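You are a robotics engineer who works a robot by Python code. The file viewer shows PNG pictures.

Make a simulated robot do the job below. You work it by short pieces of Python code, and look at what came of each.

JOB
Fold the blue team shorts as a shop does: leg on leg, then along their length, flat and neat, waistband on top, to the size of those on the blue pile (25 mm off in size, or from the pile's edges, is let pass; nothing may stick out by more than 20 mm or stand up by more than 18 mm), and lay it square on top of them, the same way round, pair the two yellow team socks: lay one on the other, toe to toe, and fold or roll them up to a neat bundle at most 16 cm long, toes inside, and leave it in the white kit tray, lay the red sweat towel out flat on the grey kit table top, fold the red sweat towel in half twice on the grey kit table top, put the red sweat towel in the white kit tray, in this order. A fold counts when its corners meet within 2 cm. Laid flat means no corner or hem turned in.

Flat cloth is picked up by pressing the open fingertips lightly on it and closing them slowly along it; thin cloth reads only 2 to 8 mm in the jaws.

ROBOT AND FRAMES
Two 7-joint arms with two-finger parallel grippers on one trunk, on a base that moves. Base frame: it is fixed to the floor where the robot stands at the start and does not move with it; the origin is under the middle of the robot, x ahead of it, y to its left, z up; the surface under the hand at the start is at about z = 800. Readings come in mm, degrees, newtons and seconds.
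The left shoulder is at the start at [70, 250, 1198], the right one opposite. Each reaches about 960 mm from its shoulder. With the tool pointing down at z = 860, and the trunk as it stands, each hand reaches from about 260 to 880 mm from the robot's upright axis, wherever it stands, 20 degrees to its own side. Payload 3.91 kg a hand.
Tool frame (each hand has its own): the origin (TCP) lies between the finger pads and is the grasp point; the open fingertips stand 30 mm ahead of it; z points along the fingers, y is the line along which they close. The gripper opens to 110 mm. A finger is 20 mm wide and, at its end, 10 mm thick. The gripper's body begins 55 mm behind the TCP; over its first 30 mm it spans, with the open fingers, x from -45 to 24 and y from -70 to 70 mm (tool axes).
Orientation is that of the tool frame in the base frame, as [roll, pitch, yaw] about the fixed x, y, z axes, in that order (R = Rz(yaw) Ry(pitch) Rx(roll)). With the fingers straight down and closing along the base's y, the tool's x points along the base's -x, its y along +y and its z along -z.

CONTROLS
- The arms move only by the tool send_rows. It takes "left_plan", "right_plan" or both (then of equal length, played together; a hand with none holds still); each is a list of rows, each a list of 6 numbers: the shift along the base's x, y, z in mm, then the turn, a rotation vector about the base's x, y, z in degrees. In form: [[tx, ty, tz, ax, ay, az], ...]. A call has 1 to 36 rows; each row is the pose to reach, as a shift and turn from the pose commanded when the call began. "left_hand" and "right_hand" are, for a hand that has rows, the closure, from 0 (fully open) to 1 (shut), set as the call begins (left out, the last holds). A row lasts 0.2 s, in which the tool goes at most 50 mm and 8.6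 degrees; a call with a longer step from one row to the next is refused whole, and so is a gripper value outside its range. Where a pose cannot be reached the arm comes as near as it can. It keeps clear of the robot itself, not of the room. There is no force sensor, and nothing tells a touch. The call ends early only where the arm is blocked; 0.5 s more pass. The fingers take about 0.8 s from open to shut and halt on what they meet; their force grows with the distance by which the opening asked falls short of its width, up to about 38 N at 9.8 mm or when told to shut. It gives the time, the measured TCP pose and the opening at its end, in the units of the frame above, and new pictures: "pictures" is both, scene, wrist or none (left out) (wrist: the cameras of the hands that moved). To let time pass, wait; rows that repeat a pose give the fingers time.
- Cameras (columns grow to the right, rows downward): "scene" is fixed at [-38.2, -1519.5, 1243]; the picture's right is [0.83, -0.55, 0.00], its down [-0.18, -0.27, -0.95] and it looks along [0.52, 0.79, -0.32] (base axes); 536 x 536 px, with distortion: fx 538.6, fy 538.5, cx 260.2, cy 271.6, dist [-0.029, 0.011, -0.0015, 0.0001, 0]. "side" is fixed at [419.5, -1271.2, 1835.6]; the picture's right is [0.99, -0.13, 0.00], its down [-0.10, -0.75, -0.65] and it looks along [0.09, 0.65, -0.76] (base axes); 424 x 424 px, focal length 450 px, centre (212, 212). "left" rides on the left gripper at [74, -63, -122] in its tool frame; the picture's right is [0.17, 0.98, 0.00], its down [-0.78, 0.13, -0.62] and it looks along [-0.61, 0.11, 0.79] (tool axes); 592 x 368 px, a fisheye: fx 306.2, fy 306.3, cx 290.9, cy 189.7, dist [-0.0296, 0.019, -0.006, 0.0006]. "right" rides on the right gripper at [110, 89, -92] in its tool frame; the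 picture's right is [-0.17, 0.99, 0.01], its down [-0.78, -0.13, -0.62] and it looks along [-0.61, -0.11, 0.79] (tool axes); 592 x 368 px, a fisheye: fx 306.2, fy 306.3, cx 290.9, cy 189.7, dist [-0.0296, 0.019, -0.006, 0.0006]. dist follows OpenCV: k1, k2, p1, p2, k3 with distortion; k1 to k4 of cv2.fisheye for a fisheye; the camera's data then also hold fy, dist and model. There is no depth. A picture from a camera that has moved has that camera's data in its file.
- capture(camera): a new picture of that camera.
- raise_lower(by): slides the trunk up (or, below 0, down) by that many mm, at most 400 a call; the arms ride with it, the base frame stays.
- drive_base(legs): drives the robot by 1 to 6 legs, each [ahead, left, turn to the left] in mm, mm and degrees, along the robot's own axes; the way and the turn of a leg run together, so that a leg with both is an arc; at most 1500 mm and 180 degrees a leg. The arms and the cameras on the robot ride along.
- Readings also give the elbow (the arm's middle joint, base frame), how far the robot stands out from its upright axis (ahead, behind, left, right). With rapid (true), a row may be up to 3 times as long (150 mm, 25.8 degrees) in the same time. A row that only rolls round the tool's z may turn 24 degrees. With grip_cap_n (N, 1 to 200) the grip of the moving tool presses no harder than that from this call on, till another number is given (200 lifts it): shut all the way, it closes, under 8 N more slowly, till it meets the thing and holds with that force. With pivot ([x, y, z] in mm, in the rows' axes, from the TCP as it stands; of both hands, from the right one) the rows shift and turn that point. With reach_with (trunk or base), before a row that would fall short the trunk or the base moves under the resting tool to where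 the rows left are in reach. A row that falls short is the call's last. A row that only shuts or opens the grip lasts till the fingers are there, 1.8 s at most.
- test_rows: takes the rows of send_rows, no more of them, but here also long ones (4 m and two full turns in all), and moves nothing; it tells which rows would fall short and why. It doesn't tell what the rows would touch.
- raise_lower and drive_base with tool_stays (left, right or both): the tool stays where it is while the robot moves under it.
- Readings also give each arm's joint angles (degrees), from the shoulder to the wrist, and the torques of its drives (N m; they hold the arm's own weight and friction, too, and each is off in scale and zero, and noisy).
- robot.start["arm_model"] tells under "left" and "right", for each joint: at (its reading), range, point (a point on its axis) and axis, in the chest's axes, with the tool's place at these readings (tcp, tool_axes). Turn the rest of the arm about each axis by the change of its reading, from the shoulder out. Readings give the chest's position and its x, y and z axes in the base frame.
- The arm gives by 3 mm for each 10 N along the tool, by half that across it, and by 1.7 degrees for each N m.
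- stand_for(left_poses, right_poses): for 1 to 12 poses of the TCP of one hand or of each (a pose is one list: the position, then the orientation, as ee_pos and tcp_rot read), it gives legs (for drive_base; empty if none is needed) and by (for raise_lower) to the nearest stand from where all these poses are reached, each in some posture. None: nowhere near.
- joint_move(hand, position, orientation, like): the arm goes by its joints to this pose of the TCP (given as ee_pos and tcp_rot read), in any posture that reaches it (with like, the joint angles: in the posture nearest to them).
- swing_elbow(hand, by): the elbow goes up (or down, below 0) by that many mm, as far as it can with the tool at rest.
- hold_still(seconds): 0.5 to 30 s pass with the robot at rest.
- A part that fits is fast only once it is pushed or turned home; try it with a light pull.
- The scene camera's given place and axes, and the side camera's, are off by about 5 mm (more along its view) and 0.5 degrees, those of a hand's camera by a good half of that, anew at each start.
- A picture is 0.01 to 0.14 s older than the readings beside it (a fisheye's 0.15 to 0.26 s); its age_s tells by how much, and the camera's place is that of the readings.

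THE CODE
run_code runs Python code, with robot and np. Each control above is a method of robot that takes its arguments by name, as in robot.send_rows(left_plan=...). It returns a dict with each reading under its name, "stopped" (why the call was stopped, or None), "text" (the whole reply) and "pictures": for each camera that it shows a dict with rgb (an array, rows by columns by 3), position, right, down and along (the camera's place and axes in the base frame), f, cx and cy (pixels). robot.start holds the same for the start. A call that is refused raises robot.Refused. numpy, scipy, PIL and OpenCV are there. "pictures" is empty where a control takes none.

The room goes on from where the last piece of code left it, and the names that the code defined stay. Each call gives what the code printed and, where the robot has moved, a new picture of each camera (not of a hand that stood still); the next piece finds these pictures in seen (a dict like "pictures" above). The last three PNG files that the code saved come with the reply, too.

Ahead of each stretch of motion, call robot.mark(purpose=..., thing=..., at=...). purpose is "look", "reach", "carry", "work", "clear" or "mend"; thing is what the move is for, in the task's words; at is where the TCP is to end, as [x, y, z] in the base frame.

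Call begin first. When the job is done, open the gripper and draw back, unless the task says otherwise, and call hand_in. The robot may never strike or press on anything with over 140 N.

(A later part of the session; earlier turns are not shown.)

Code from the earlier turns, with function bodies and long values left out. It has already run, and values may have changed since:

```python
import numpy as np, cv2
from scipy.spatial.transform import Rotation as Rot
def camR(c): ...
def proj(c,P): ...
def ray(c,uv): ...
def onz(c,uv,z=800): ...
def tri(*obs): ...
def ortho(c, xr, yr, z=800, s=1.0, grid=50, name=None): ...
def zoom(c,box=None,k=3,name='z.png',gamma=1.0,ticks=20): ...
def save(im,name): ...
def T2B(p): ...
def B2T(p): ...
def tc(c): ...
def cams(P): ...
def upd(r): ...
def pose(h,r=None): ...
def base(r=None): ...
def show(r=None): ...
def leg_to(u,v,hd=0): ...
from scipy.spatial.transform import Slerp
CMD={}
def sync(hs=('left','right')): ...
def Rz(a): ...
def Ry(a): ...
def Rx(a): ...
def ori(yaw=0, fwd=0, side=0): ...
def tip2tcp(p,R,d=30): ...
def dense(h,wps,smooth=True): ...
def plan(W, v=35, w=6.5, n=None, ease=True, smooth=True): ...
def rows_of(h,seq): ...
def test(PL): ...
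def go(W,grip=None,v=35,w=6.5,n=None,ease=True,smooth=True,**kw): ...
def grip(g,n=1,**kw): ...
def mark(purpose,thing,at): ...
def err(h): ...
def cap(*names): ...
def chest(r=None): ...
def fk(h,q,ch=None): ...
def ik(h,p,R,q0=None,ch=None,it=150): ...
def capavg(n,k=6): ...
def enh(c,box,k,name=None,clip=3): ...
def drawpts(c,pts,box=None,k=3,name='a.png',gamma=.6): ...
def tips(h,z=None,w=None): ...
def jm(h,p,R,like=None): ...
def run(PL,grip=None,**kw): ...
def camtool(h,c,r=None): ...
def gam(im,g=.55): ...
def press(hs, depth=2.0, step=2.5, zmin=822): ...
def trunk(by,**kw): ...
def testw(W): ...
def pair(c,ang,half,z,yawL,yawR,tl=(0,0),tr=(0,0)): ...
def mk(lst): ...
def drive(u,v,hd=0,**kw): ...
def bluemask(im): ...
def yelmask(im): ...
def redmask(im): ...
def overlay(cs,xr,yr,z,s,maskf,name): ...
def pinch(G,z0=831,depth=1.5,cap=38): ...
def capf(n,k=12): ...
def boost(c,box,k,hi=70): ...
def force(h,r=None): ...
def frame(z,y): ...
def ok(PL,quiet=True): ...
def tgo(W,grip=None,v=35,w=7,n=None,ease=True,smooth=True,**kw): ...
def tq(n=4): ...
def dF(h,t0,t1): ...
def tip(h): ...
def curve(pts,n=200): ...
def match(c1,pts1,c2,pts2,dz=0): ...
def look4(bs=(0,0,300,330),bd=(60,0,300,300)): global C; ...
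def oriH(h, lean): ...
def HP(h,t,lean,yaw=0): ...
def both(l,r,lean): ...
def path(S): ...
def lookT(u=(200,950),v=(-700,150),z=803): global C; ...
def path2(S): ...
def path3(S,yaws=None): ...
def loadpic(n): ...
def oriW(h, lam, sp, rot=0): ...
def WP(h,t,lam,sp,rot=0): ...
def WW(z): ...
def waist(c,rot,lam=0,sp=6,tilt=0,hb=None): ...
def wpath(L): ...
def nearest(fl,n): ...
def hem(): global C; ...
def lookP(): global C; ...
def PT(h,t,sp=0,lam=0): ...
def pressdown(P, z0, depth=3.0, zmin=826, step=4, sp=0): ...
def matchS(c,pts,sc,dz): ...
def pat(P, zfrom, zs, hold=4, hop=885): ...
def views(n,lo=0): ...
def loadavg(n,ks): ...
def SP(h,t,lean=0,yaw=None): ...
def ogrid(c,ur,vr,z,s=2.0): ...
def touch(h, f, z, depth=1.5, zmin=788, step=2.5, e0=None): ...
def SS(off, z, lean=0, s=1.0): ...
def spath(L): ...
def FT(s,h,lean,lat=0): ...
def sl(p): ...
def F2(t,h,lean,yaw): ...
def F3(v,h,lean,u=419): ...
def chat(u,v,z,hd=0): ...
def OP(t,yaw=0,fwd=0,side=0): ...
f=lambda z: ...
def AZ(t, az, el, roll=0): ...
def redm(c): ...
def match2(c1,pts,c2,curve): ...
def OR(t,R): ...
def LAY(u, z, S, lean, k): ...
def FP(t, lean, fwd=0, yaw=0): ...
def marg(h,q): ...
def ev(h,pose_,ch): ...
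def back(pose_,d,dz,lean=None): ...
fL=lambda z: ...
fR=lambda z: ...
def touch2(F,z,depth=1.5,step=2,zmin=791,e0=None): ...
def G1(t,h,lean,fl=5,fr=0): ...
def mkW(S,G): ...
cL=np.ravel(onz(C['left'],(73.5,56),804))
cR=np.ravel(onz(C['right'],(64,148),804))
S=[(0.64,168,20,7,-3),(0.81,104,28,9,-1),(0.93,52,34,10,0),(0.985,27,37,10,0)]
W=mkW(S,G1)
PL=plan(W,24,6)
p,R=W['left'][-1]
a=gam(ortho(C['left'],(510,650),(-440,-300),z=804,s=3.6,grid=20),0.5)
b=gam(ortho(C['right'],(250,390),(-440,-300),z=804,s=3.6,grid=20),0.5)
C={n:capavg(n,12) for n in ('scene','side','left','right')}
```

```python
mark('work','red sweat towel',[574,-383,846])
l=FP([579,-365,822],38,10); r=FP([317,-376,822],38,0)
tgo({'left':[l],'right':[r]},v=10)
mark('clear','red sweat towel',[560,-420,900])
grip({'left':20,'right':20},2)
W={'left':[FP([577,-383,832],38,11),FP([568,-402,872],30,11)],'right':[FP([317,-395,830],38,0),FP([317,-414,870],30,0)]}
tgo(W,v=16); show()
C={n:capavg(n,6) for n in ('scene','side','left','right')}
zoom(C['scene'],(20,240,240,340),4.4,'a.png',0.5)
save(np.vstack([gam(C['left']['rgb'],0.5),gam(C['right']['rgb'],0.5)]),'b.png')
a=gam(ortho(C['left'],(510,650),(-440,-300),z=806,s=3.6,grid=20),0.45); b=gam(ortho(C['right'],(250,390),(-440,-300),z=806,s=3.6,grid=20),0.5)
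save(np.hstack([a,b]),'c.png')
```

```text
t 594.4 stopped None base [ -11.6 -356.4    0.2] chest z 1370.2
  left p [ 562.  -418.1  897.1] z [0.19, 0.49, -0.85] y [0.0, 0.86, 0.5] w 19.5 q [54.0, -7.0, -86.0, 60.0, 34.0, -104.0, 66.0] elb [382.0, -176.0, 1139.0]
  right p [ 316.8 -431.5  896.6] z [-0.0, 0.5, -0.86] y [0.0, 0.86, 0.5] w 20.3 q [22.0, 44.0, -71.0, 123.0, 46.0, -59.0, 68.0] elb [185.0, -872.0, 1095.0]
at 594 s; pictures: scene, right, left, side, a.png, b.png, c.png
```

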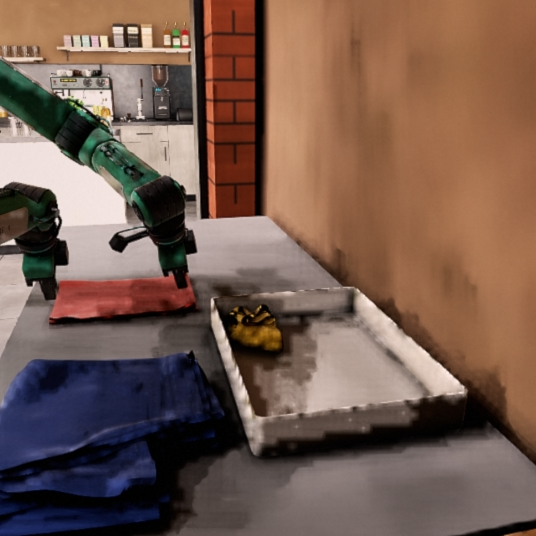

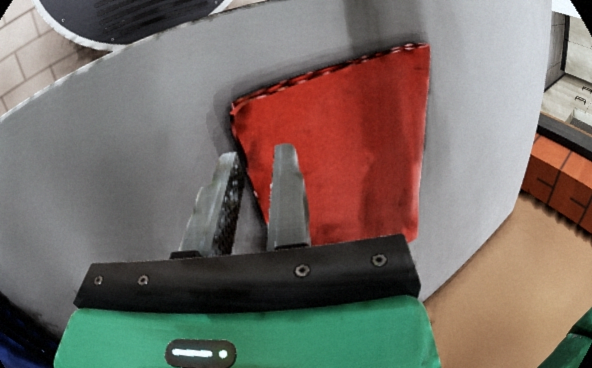

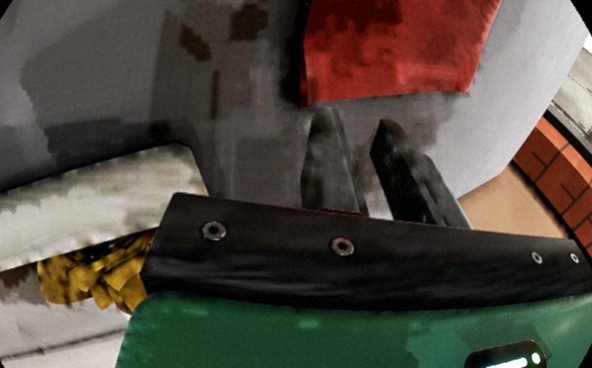

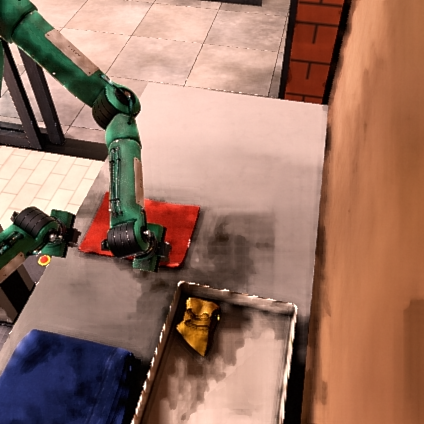

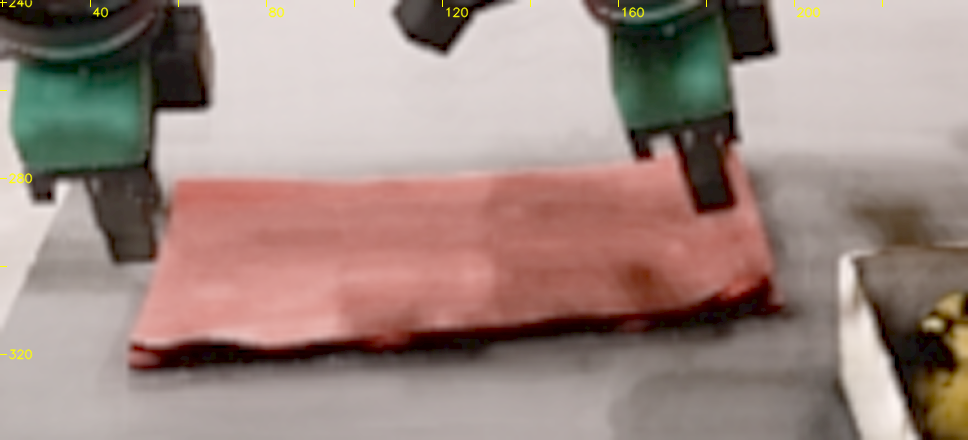

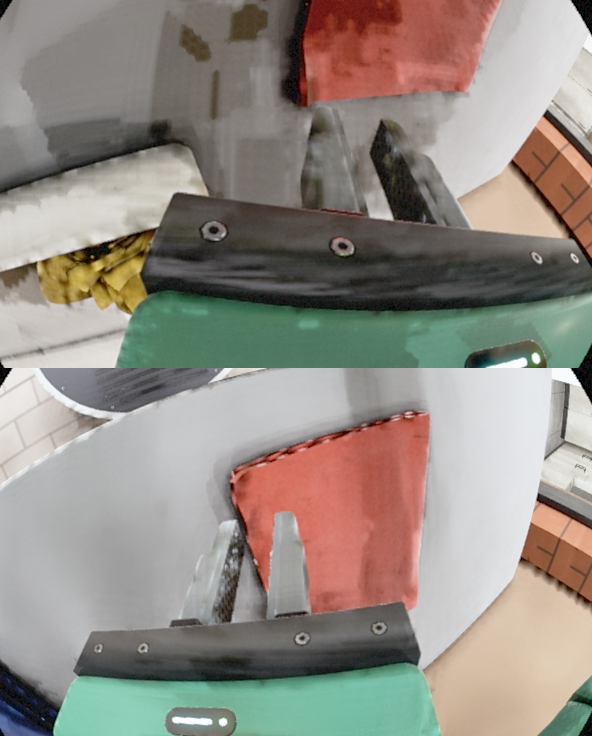

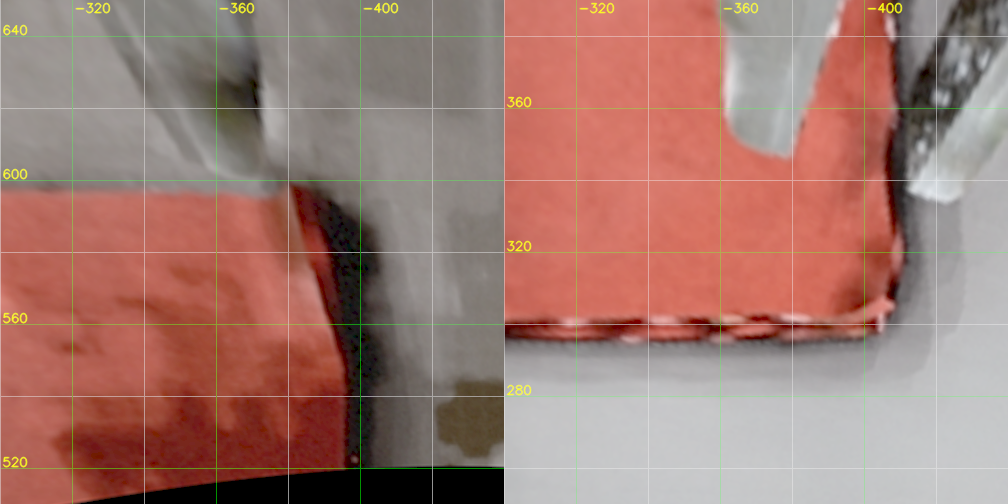

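```python
zoom(C['left'],(270,30,370,130),9,'a.png',0.4)
zoom(C['scene'],(160,285,210,325),18,'b.png',0.5)
for uv in [(429,44),(417,241),(232,103)]: print('R',onz(C['right'],uv,808))
for uv in [(467,92),(304,106)]: print('L',onz(C['left'],uv,808))
for uv in [(107,192),(199,206.5),(184,266),(79,250)]: print('S',onz(C['side'],uv,808))
uS=590
def G2(t,h,lean):
    u=uS+(322-uS)*t
    return SP('left',[u,-190,800+h],lean,0),SP('right',[u,-382,800+h],lean,0)
Ra=CMD['left'][1]; Rb=G2(0,50,7)[0][1]; sl_=Slerp([0,1],Rot.from_matrix(np.array([Ra,Rb])))
Rc=CMD['right'][1]; Rd=G2(0,50,7)[1][1]; sr_=Slerp([0,1],Rot.from_matrix(np.array([Rc,Rd])))
W={'left':[OR([575,-290,885],sl_(0.4).as_matrix()),OR([588,-205,872],sl_(0.8).as_matrix()),G2(0,52,7)[0]],
   'right':[OR([380,-410,885],sr_(0.35).as_matrix()),OR([500,-395,880],sr_(0.75).as_matrix()),G2(0,52,7)[1]]}
W2=mkW([(0,3,7),(0.15,58,0),(0.5,130,-15),(0.85,62,-30),(1,28,-38)],G2)
PL=plan({h:W[h]+W2[h] for h in W},35,7); print(ok(PL))
for h in W2:
    for w_ in (W2[h][0],W2[h][2],W2[h][-1]):
        q,e,a,pts=ik(h,*w_); print(h,q.round(),round(e,1))
```

```text
R [[ 298.5 -175.4  808. ]]
R [[ 619.9 -169.3  808. ]]
R [[ 297.6 -405.   808. ]]
L [[ 599.5 -151.4  808. ]]
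L [[ 596.5 -384.7  808. ]]
S [[ 300.8 -179.2  808. ]]
S [[ 595.7 -174.2  808. ]]
S [[ 607.7 -393.   808. ]]
S [[ 306.6 -406.4  808. ]]
True
left [ 56.  25. -86.  68.  69. -74. -45.] 0.0
left [ 57.  45. -92. 121.  42. -79.  -9.] 0.0
left [ 14.  46. -85. 124. -21. -77.   1.] 0.0
right [ 56.   9. -87.  58.  68. -75. -38.] 0.0
right [ 64.  23. -99. 112.  45. -83.   5.] 0.0
right [  7.  23. -78. 115. -26. -86. -10.] 0.0
at 594 s; pictures: scene, side, a.png, b.png
```

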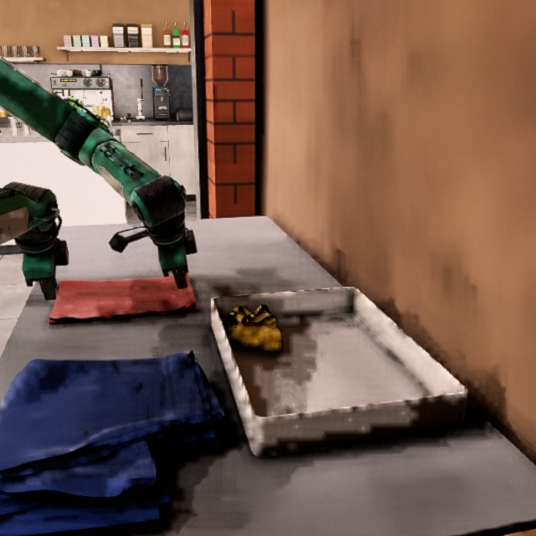

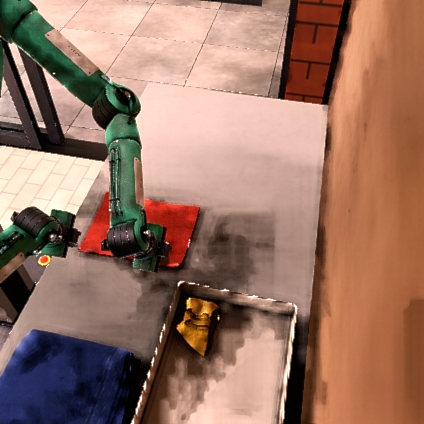

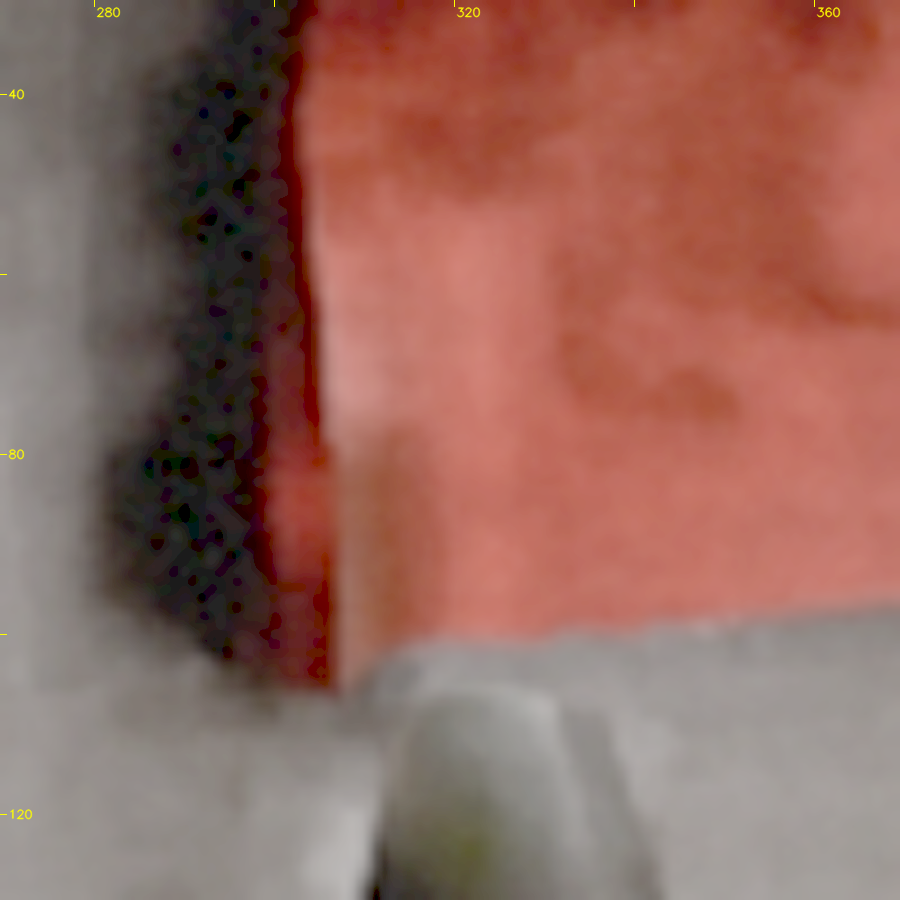

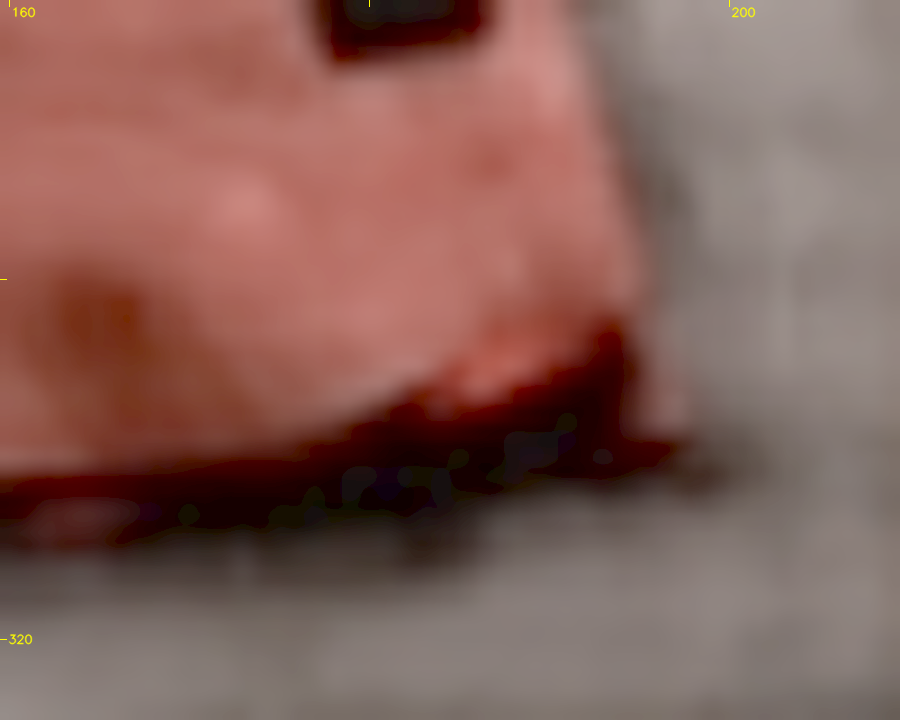

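```python
mark('reach','red sweat towel',[594,-286,882])
tgo(W,grip={'left':50,'right':50},v=35,w=7.5); show()
C={n:capavg(n,6) for n in ('scene','side','left','right')}
a=gam(ortho(C['left'],(510,650),(-260,-120),z=808,s=3.6,grid=20),0.45); b=gam(ortho(C['right'],(510,650),(-440,-300),z=806,s=3.6,grid=20),0.5)
save(np.hstack([a,b]),'a.png')
save(np.vstack([gam(C['left']['rgb'],0.5),gam(C['right']['rgb'],0.5)]),'b.png')
zoom(C['right'],(150,40,330,200),5,'c.png',0.45)
```

```text
t 598.5 stopped None base [ -11.6 -356.4    0.2] chest z 1370.2
  left p [ 593.8 -191.6  881.8] z [-0.12, -0.0, -0.99] y [0.99, -0.0, -0.12] w 49.5 q [59.0, 29.0, -86.0, 76.0, 71.0, -78.0, -41.0] elb [373.0, 67.0, 1187.0]
  right p [ 593.7 -383.8  881.5] z [-0.13, 0.0, -0.99] y [-0.99, 0.0, 0.13] w 50.3 q [59.0, 12.0, -86.0, 67.0, 69.0, -80.0, -34.0] elb [403.0, -674.0, 1169.0]
at 599 s; pictures: scene, right, left, side, a.png, b.png, c.png
```

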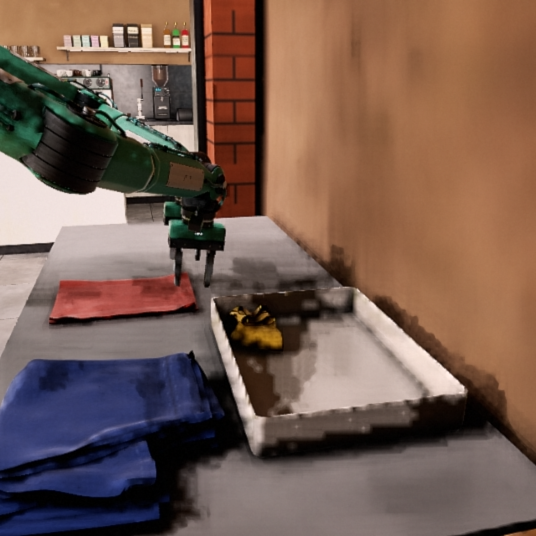

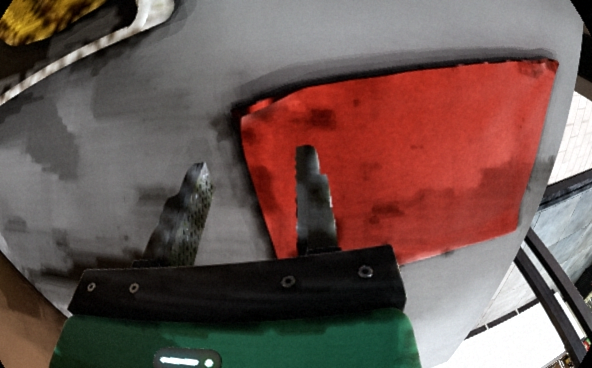

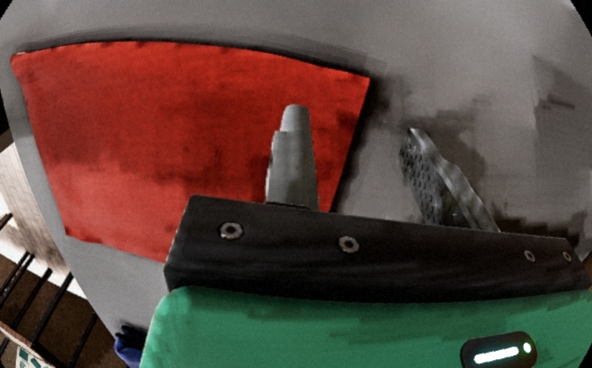

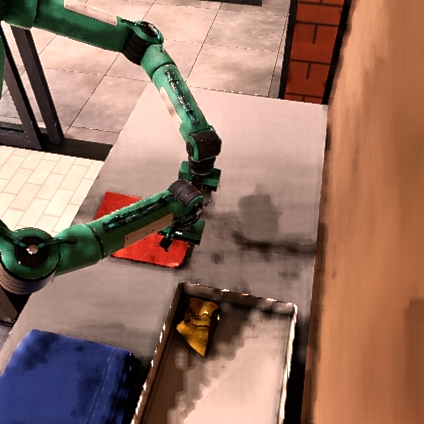

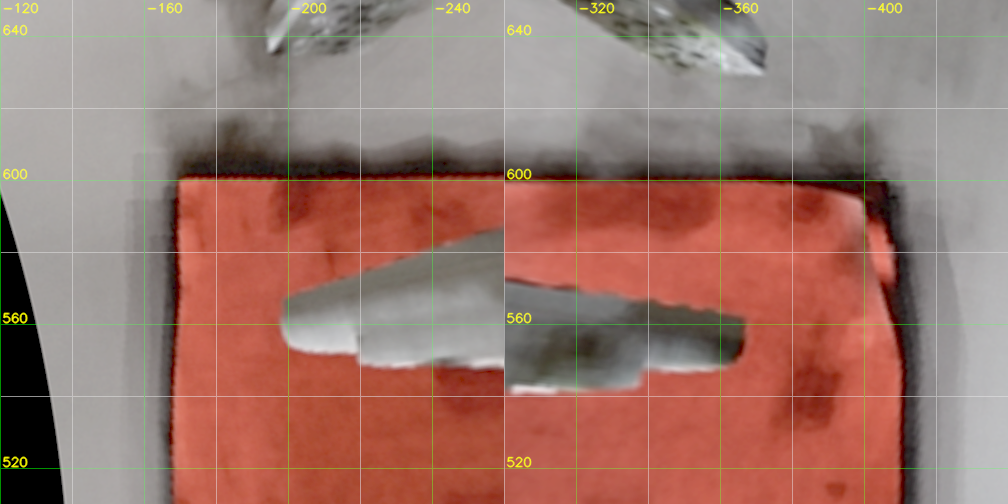

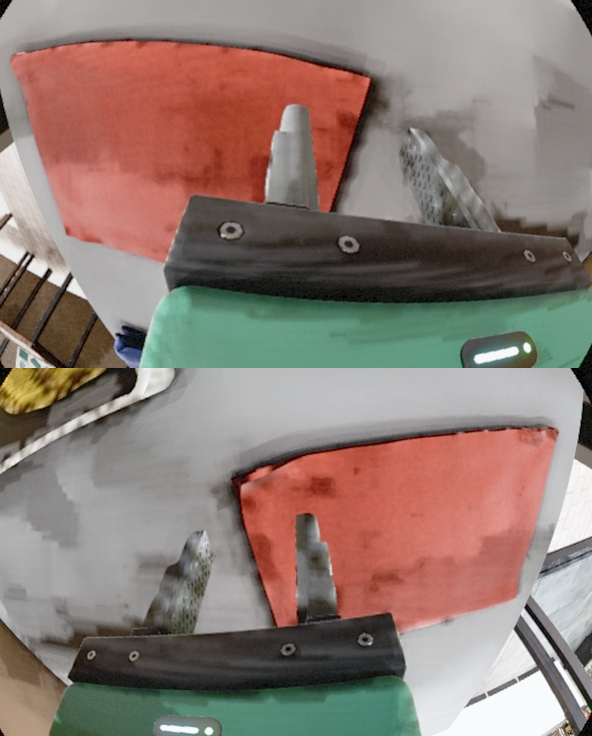

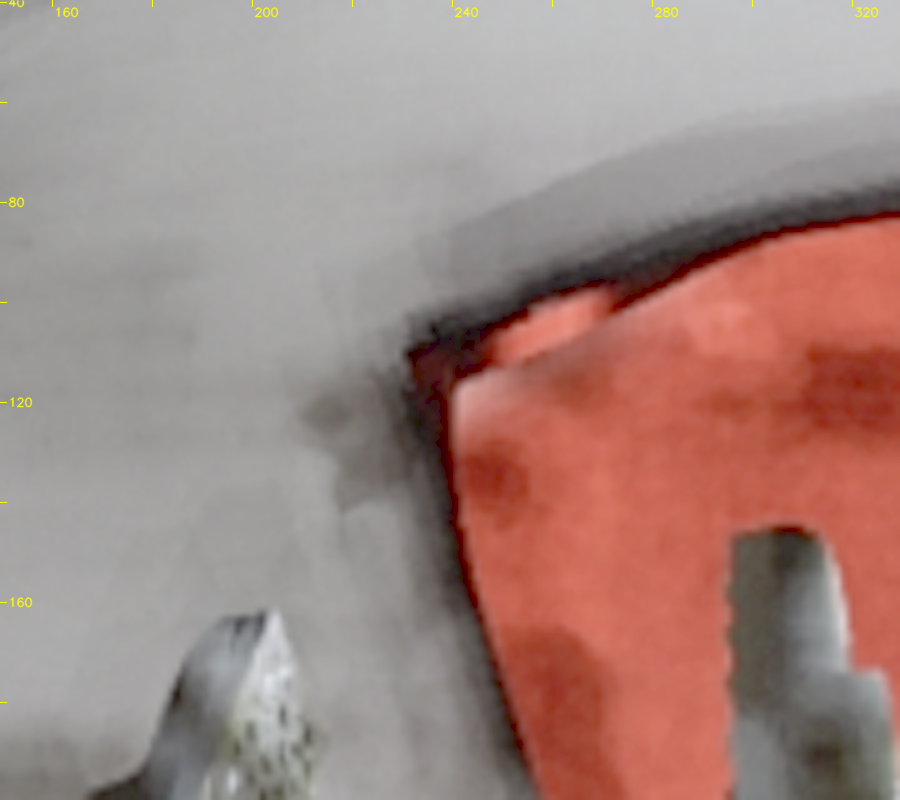

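```python
gR=np.array([589.,-391.]); gL=np.array([590.,-186.])
fL=lambda z: SP('left',[gL[0],gL[1],z],6,0); fR=lambda z: SP('right',[gR[0],gR[1],z],6,0)
mark('reach','red sweat towel',[592,-288,832])
tgo({'left':[fL(812)],'right':[fR(812)]},v=16); e0={h:err(h)[2] for h in ('left','right')}; print(e0)
zz=touch2({'left':fL,'right':fR},{'left':801,'right':800},1.5,e0=e0,step=1.5)
print({h:pose(h)[0][2]+30*pose(h)[1][2,2] for h in e0})
for w in (39,28,17): grip({'left':w,'right':w},1,grip_cap_n=18)
grip({'left':0,'right':0},2)
show(); print(err('left'),err('right'))
C={n:capavg(n,6) for n in ('scene','side','left','right')}
save(np.vstack([gam(C['left']['rgb'],0.5),gam(C['right']['rgb'],0.5)]),'b.png')
zoom(C['scene'],(140,260,220,330),12,'a.png',0.5)
save(np.hstack([zoom(C['left'],(280,70,400,200),4,None,0.45),zoom(C['right'],(200,90,320,220),4,None,0.45)]),'c.png')
```

```text
{'left': np.float64(0.1643431389518355), 'right': np.float64(-0.035656861048209976)}
{'left': 799.5, 'right': 800} {'left': np.float64(1.7), 'right': np.float64(1.9)}
{'left': np.float64(801.3699071098912), 'right': np.float64(801.8870078330235)}
t 605.2 stopped None base [ -11.5 -356.3    0.2] chest z 1370.1
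  left p [ 593.2 -188.5  832.7] z [-0.11, -0.0, -0.99] y [0.99, 0.0, -0.11] w 5.1 q [56.0, 26.0, -88.0, 70.0, 70.0, -72.0, -44.0] elb [369.0, 52.0, 1167.0]
  right p [ 591.6 -392.7  832.5] z [-0.11, -0.0, -0.99] y [-0.99, -0.0, 0.11] w 6.6 q [56.0, 11.0, -88.0, 62.0, 67.0, -75.0, -37.0] elb [393.0, -666.0, 1152.0]
[ 0.1 -2.5  3.4] [-0.5 -1.7  2.7]
at 605 s; pictures: scene, right, left, side, b.png, a.png, c.png
```

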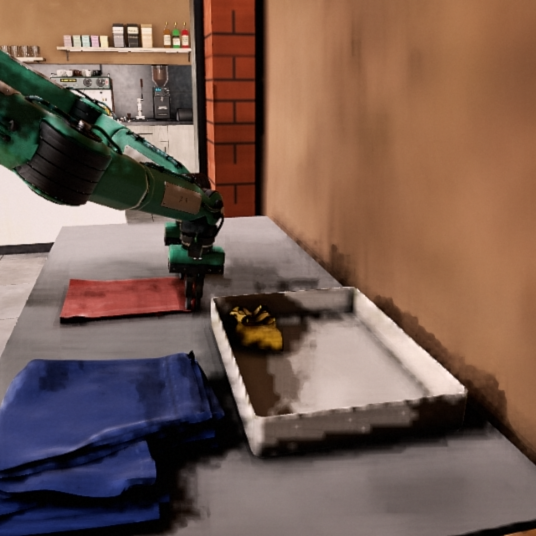

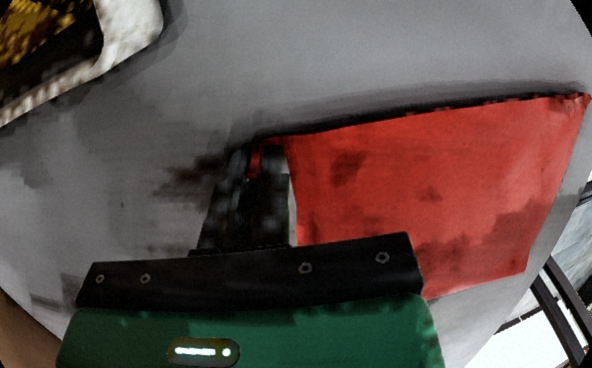

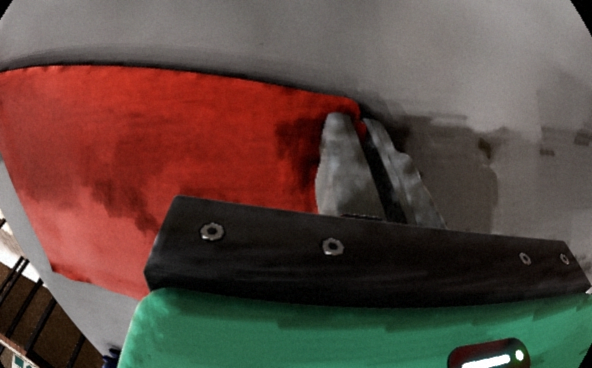

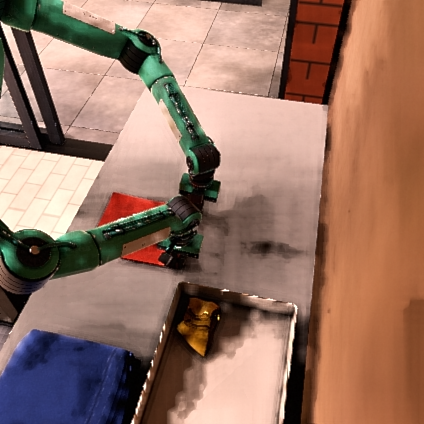

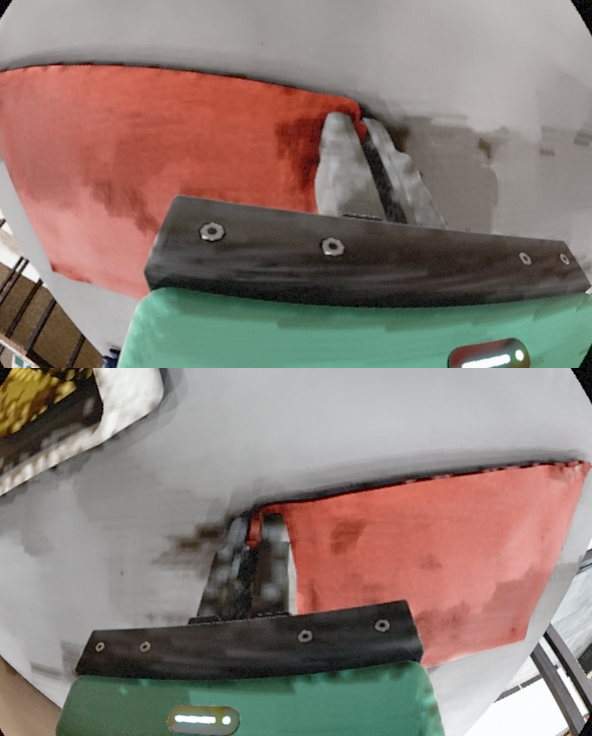

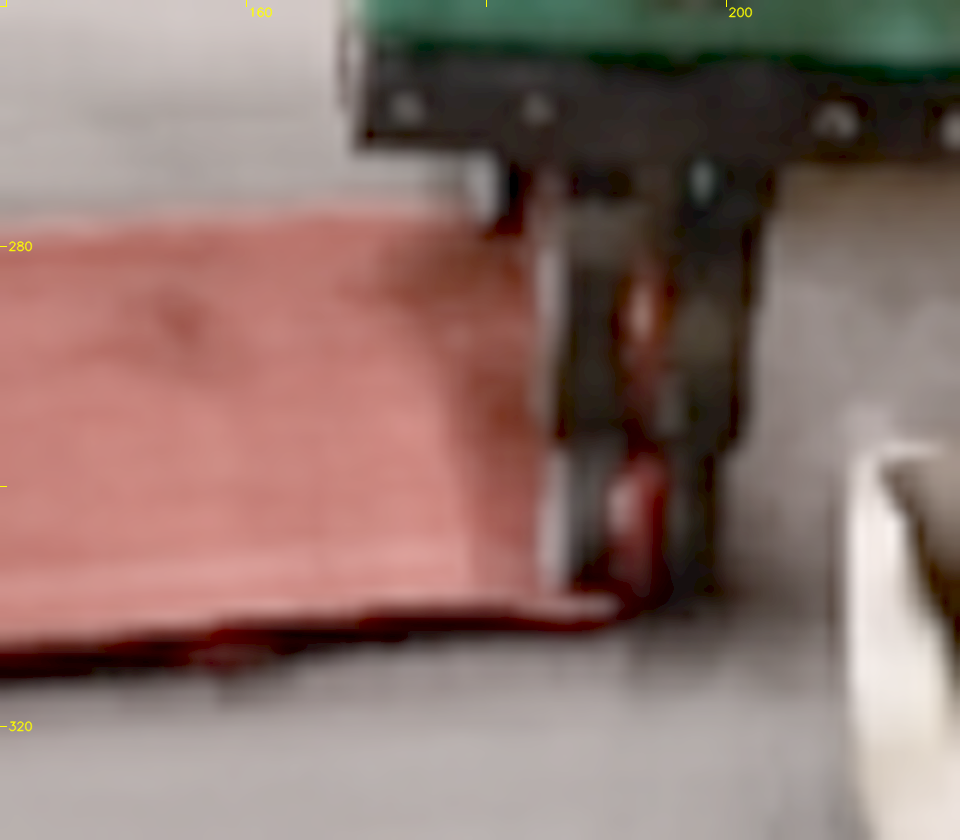

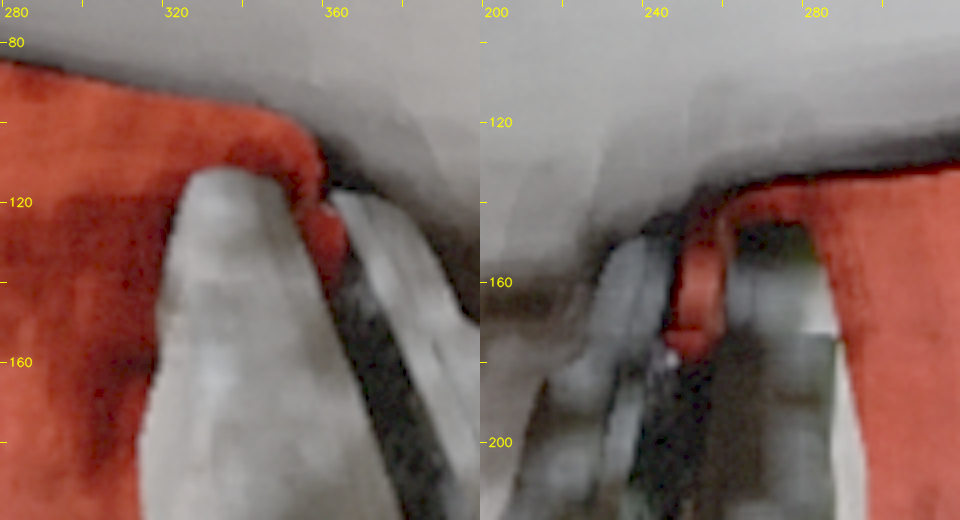

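```python
a=gam(ortho(C['scene'],(280,640),(-440,-130),z=815,s=2.6,grid=20),0.5); save(a,'a.png')
save(gam(ortho(C['right'],(280,640),(-440,-130),z=807,s=2.6,grid=20),0.5),'b.png')
save(gam(ortho(C['side'],(280,640),(-440,-130),z=808,s=2.6,grid=20),0.5),'c.png')
```

```text
at 605 s; pictures: a.png, b.png, c.png
```

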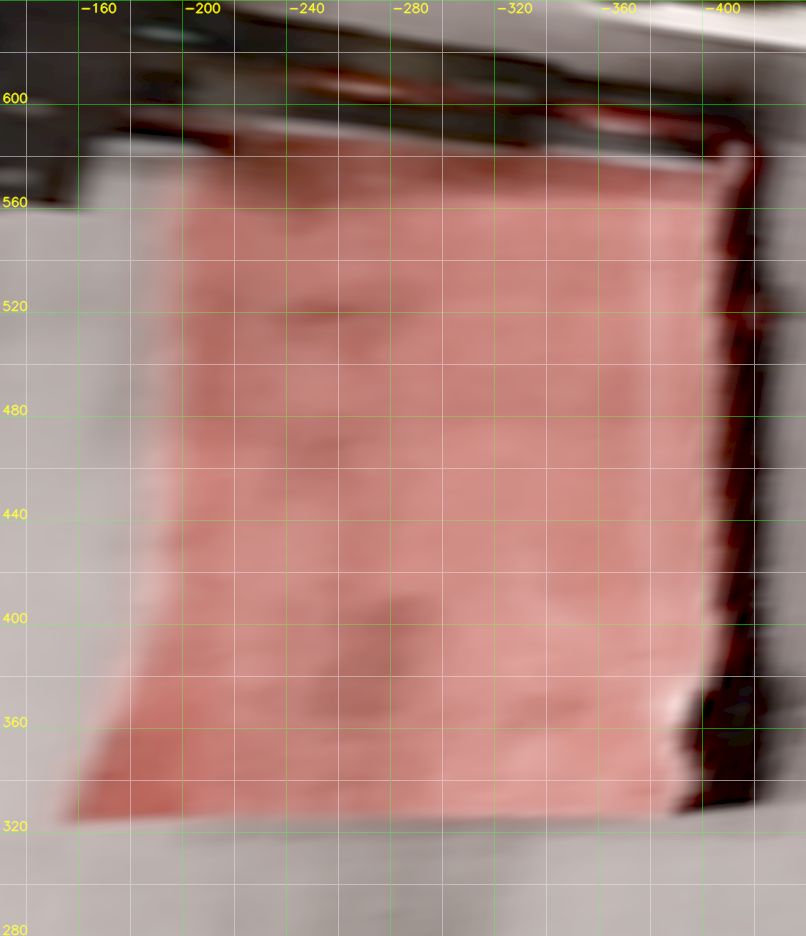

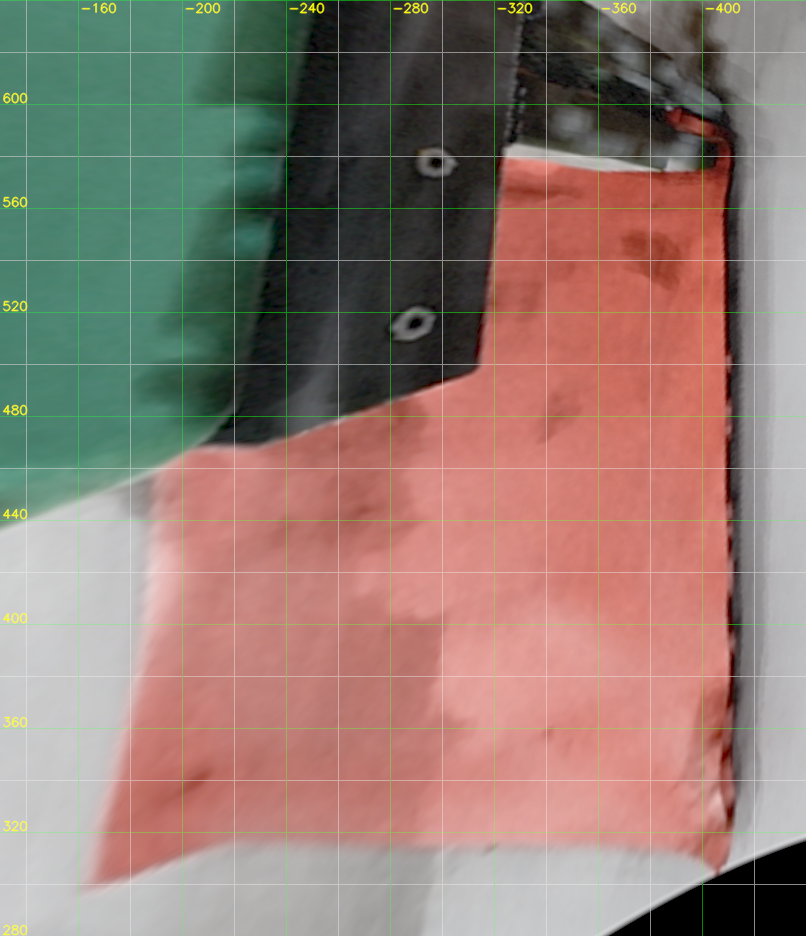

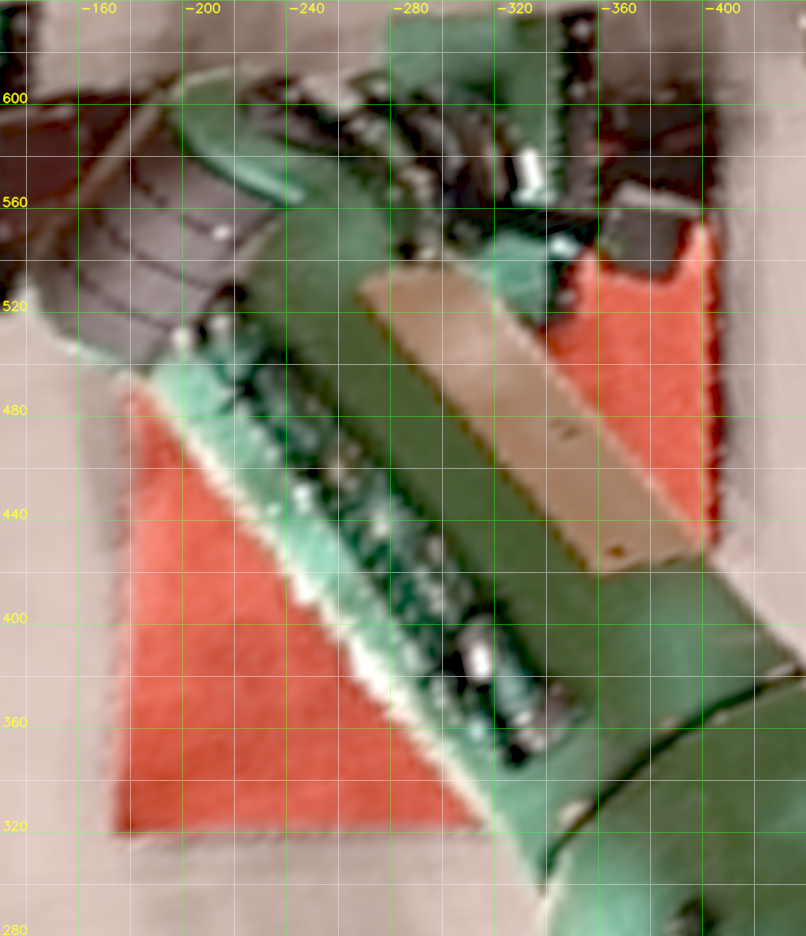

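```python
def G2(t,h,lean):
    return SP('left',[590+(348-590)*t,-186-3*t,800+h],lean,0),SP('right',[589+(351-589)*t,-391,800+h],lean,0)
W=mkW([(0.02,18,4),(0.2,68,-4),(0.48,120,-15),(0.75,86,-27),(0.97,36,-39)],G2)
mark('work','red sweat towel',[338,-290,859])
tgo(W,v=22,w=6); show(); print(err('left'),err('right'))
C={n:capavg(n,6) for n in ('scene','side','left','right')}
save(np.vstack([gam(C['left']['rgb'],0.5),gam(C['right']['rgb'],0.5)]),'b.png')
zoom(C['scene'],(30,250,150,335),8,'a.png',0.5)
a=gam(ortho(C['left'],(280,420),(-260,-120),z=810,s=3.6,grid=20),0.45); b=gam(ortho(C['right'],(280,420),(-440,-300),z=806,s=3.6,grid=20),0.5)
save(np.hstack([a,b]),'c.png')
```

```text
t 609.1 stopped None base [ -11.6 -356.4    0.2] chest z 1370.3
  left p [ 335.8 -191.2  860. ] z [0.63, -0.0, -0.78] y [0.78, -0.0, 0.63] w 4.7 q [35.0, 45.0, -104.0, 123.0, -14.0, -81.0, 13.0] elb [230.0, 161.0, 1124.0]
  right p [ 338.6 -392.7  860.2] z [0.63, 0.0, -0.78] y [-0.78, -0.0, -0.63] w 6.2 q [44.0, 22.0, -112.0, 115.0, -4.0, -93.0, 20.0] elb [318.0, -741.0, 1092.0]
[-0.6 -2.3  0.7] [-0.7 -1.7  0.9]
at 609 s; pictures: scene, right, left, side, b.png, a.png, c.png
```

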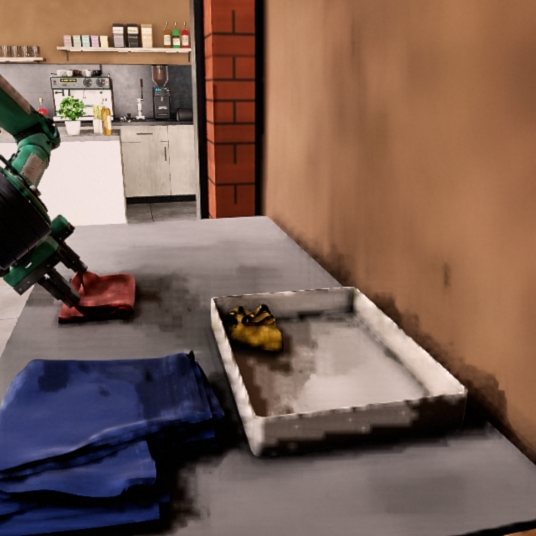

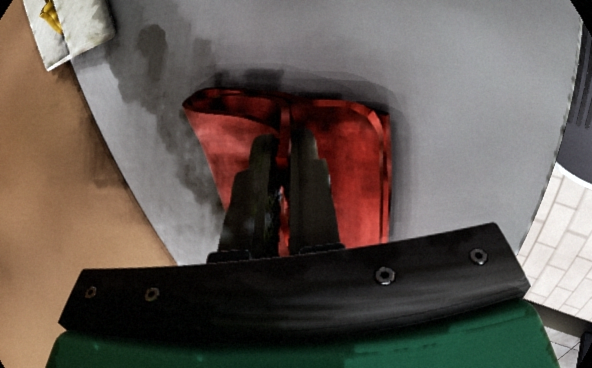

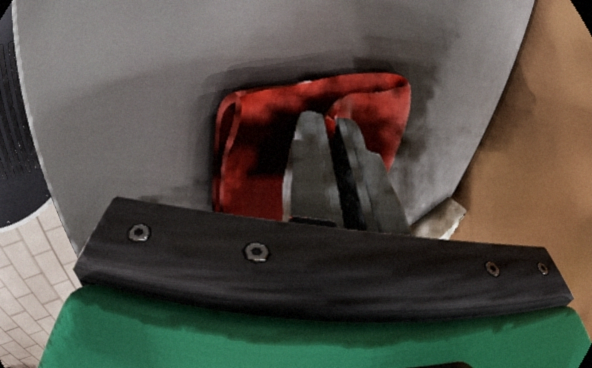

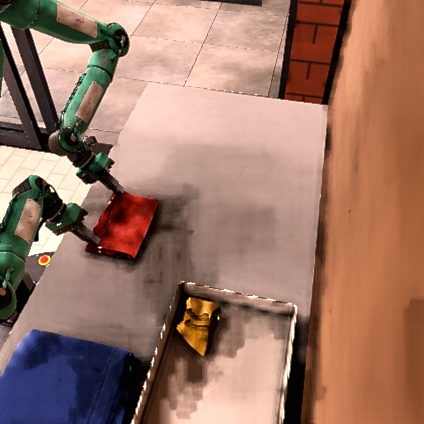

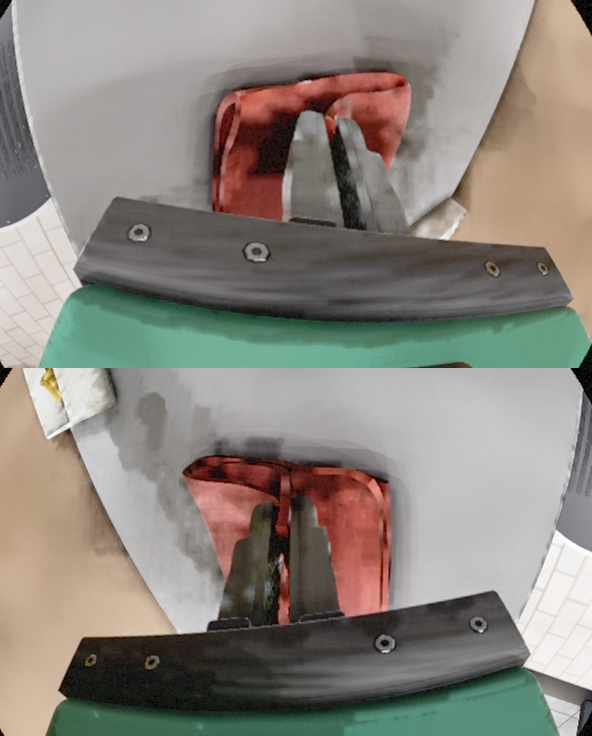

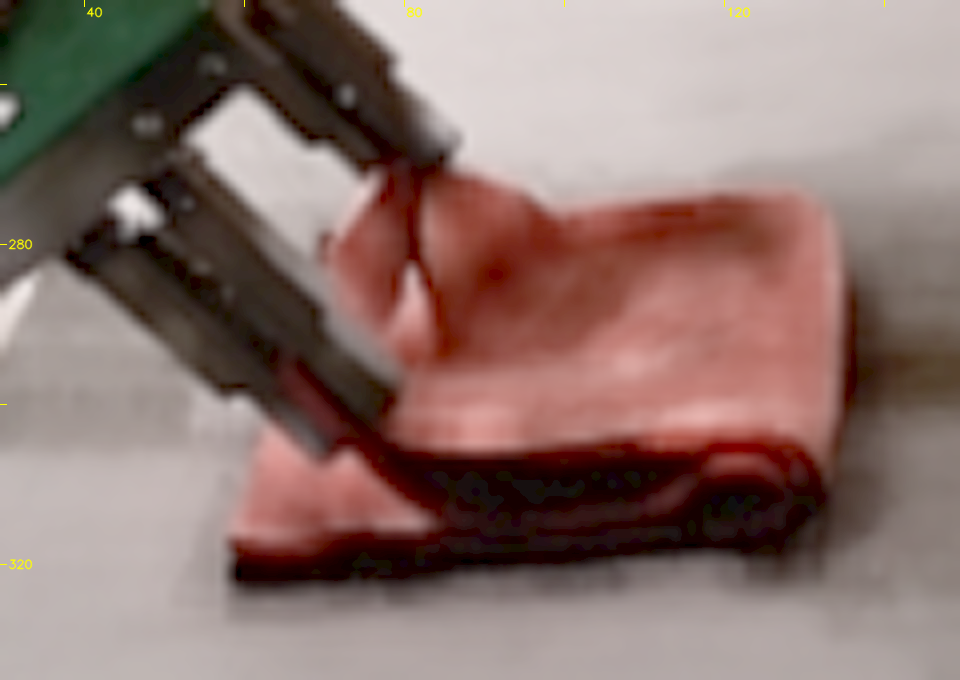

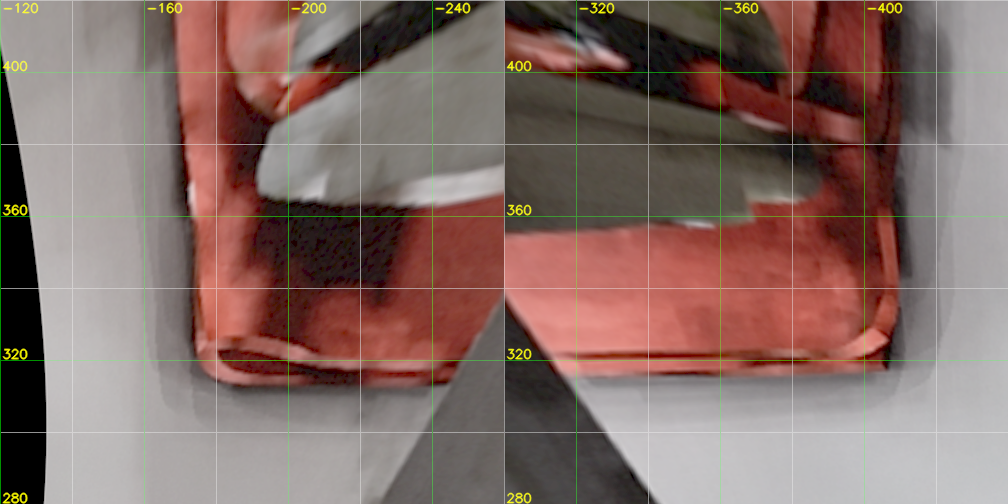

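```python
mark('work','red sweat towel',[325,-290,851])
tgo({'left':[SP('left',[343,-187,829],-41,0)],'right':[SP('right',[347,-390,827],-41,0)]},v=10)
mark('clear','red sweat towel',[285,-290,890])
grip({'left':21,'right':21},2)
W={'left':[SP('left',[320,-187,839],-41,0),SP('left',[302,-187,872],-30,0)],'right':[SP('right',[324,-390,837],-41,0),SP('right',[304,-390,870],-30,0)]}
tgo(W,v=16); show()
C={n:capavg(n,8) for n in ('scene','side','left','right')}
save(np.vstack([gam(C['left']['rgb'],0.5),gam(C['right']['rgb'],0.5)]),'b.png')
zoom(C['scene'],(40,260,150,335),9,'a.png',0.5)
a=gam(ortho(C['left'],(280,420),(-260,-120),z=812,s=3.6,grid=20),0.45); b=gam(ortho(C['right'],(280,420),(-440,-300),z=810,s=3.6,grid=20),0.5)
save(np.hstack([a,b]),'c.png')
```

```text
t 616.7 stopped None base [ -11.6 -356.4    0.2] chest z 1370.4
  left p [ 287.7 -188.2  898.7] z [0.5, -0.0, -0.87] y [0.87, -0.0, 0.5] w 20.7 q [35.0, 47.0, -104.0, 134.0, -5.0, -86.0, 10.0] elb [222.0, 174.0, 1135.0]
  right p [ 289.3 -391.9  896.6] z [0.5, 0.0, -0.87] y [-0.87, -0.0, -0.5] w 21.4 q [43.0, 22.0, -110.0, 124.0, 5.0, -99.0, 19.0] elb [315.0, -742.0, 1089.0]
at 617 s; pictures: scene, right, left, side, b.png, a.png, c.png
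```

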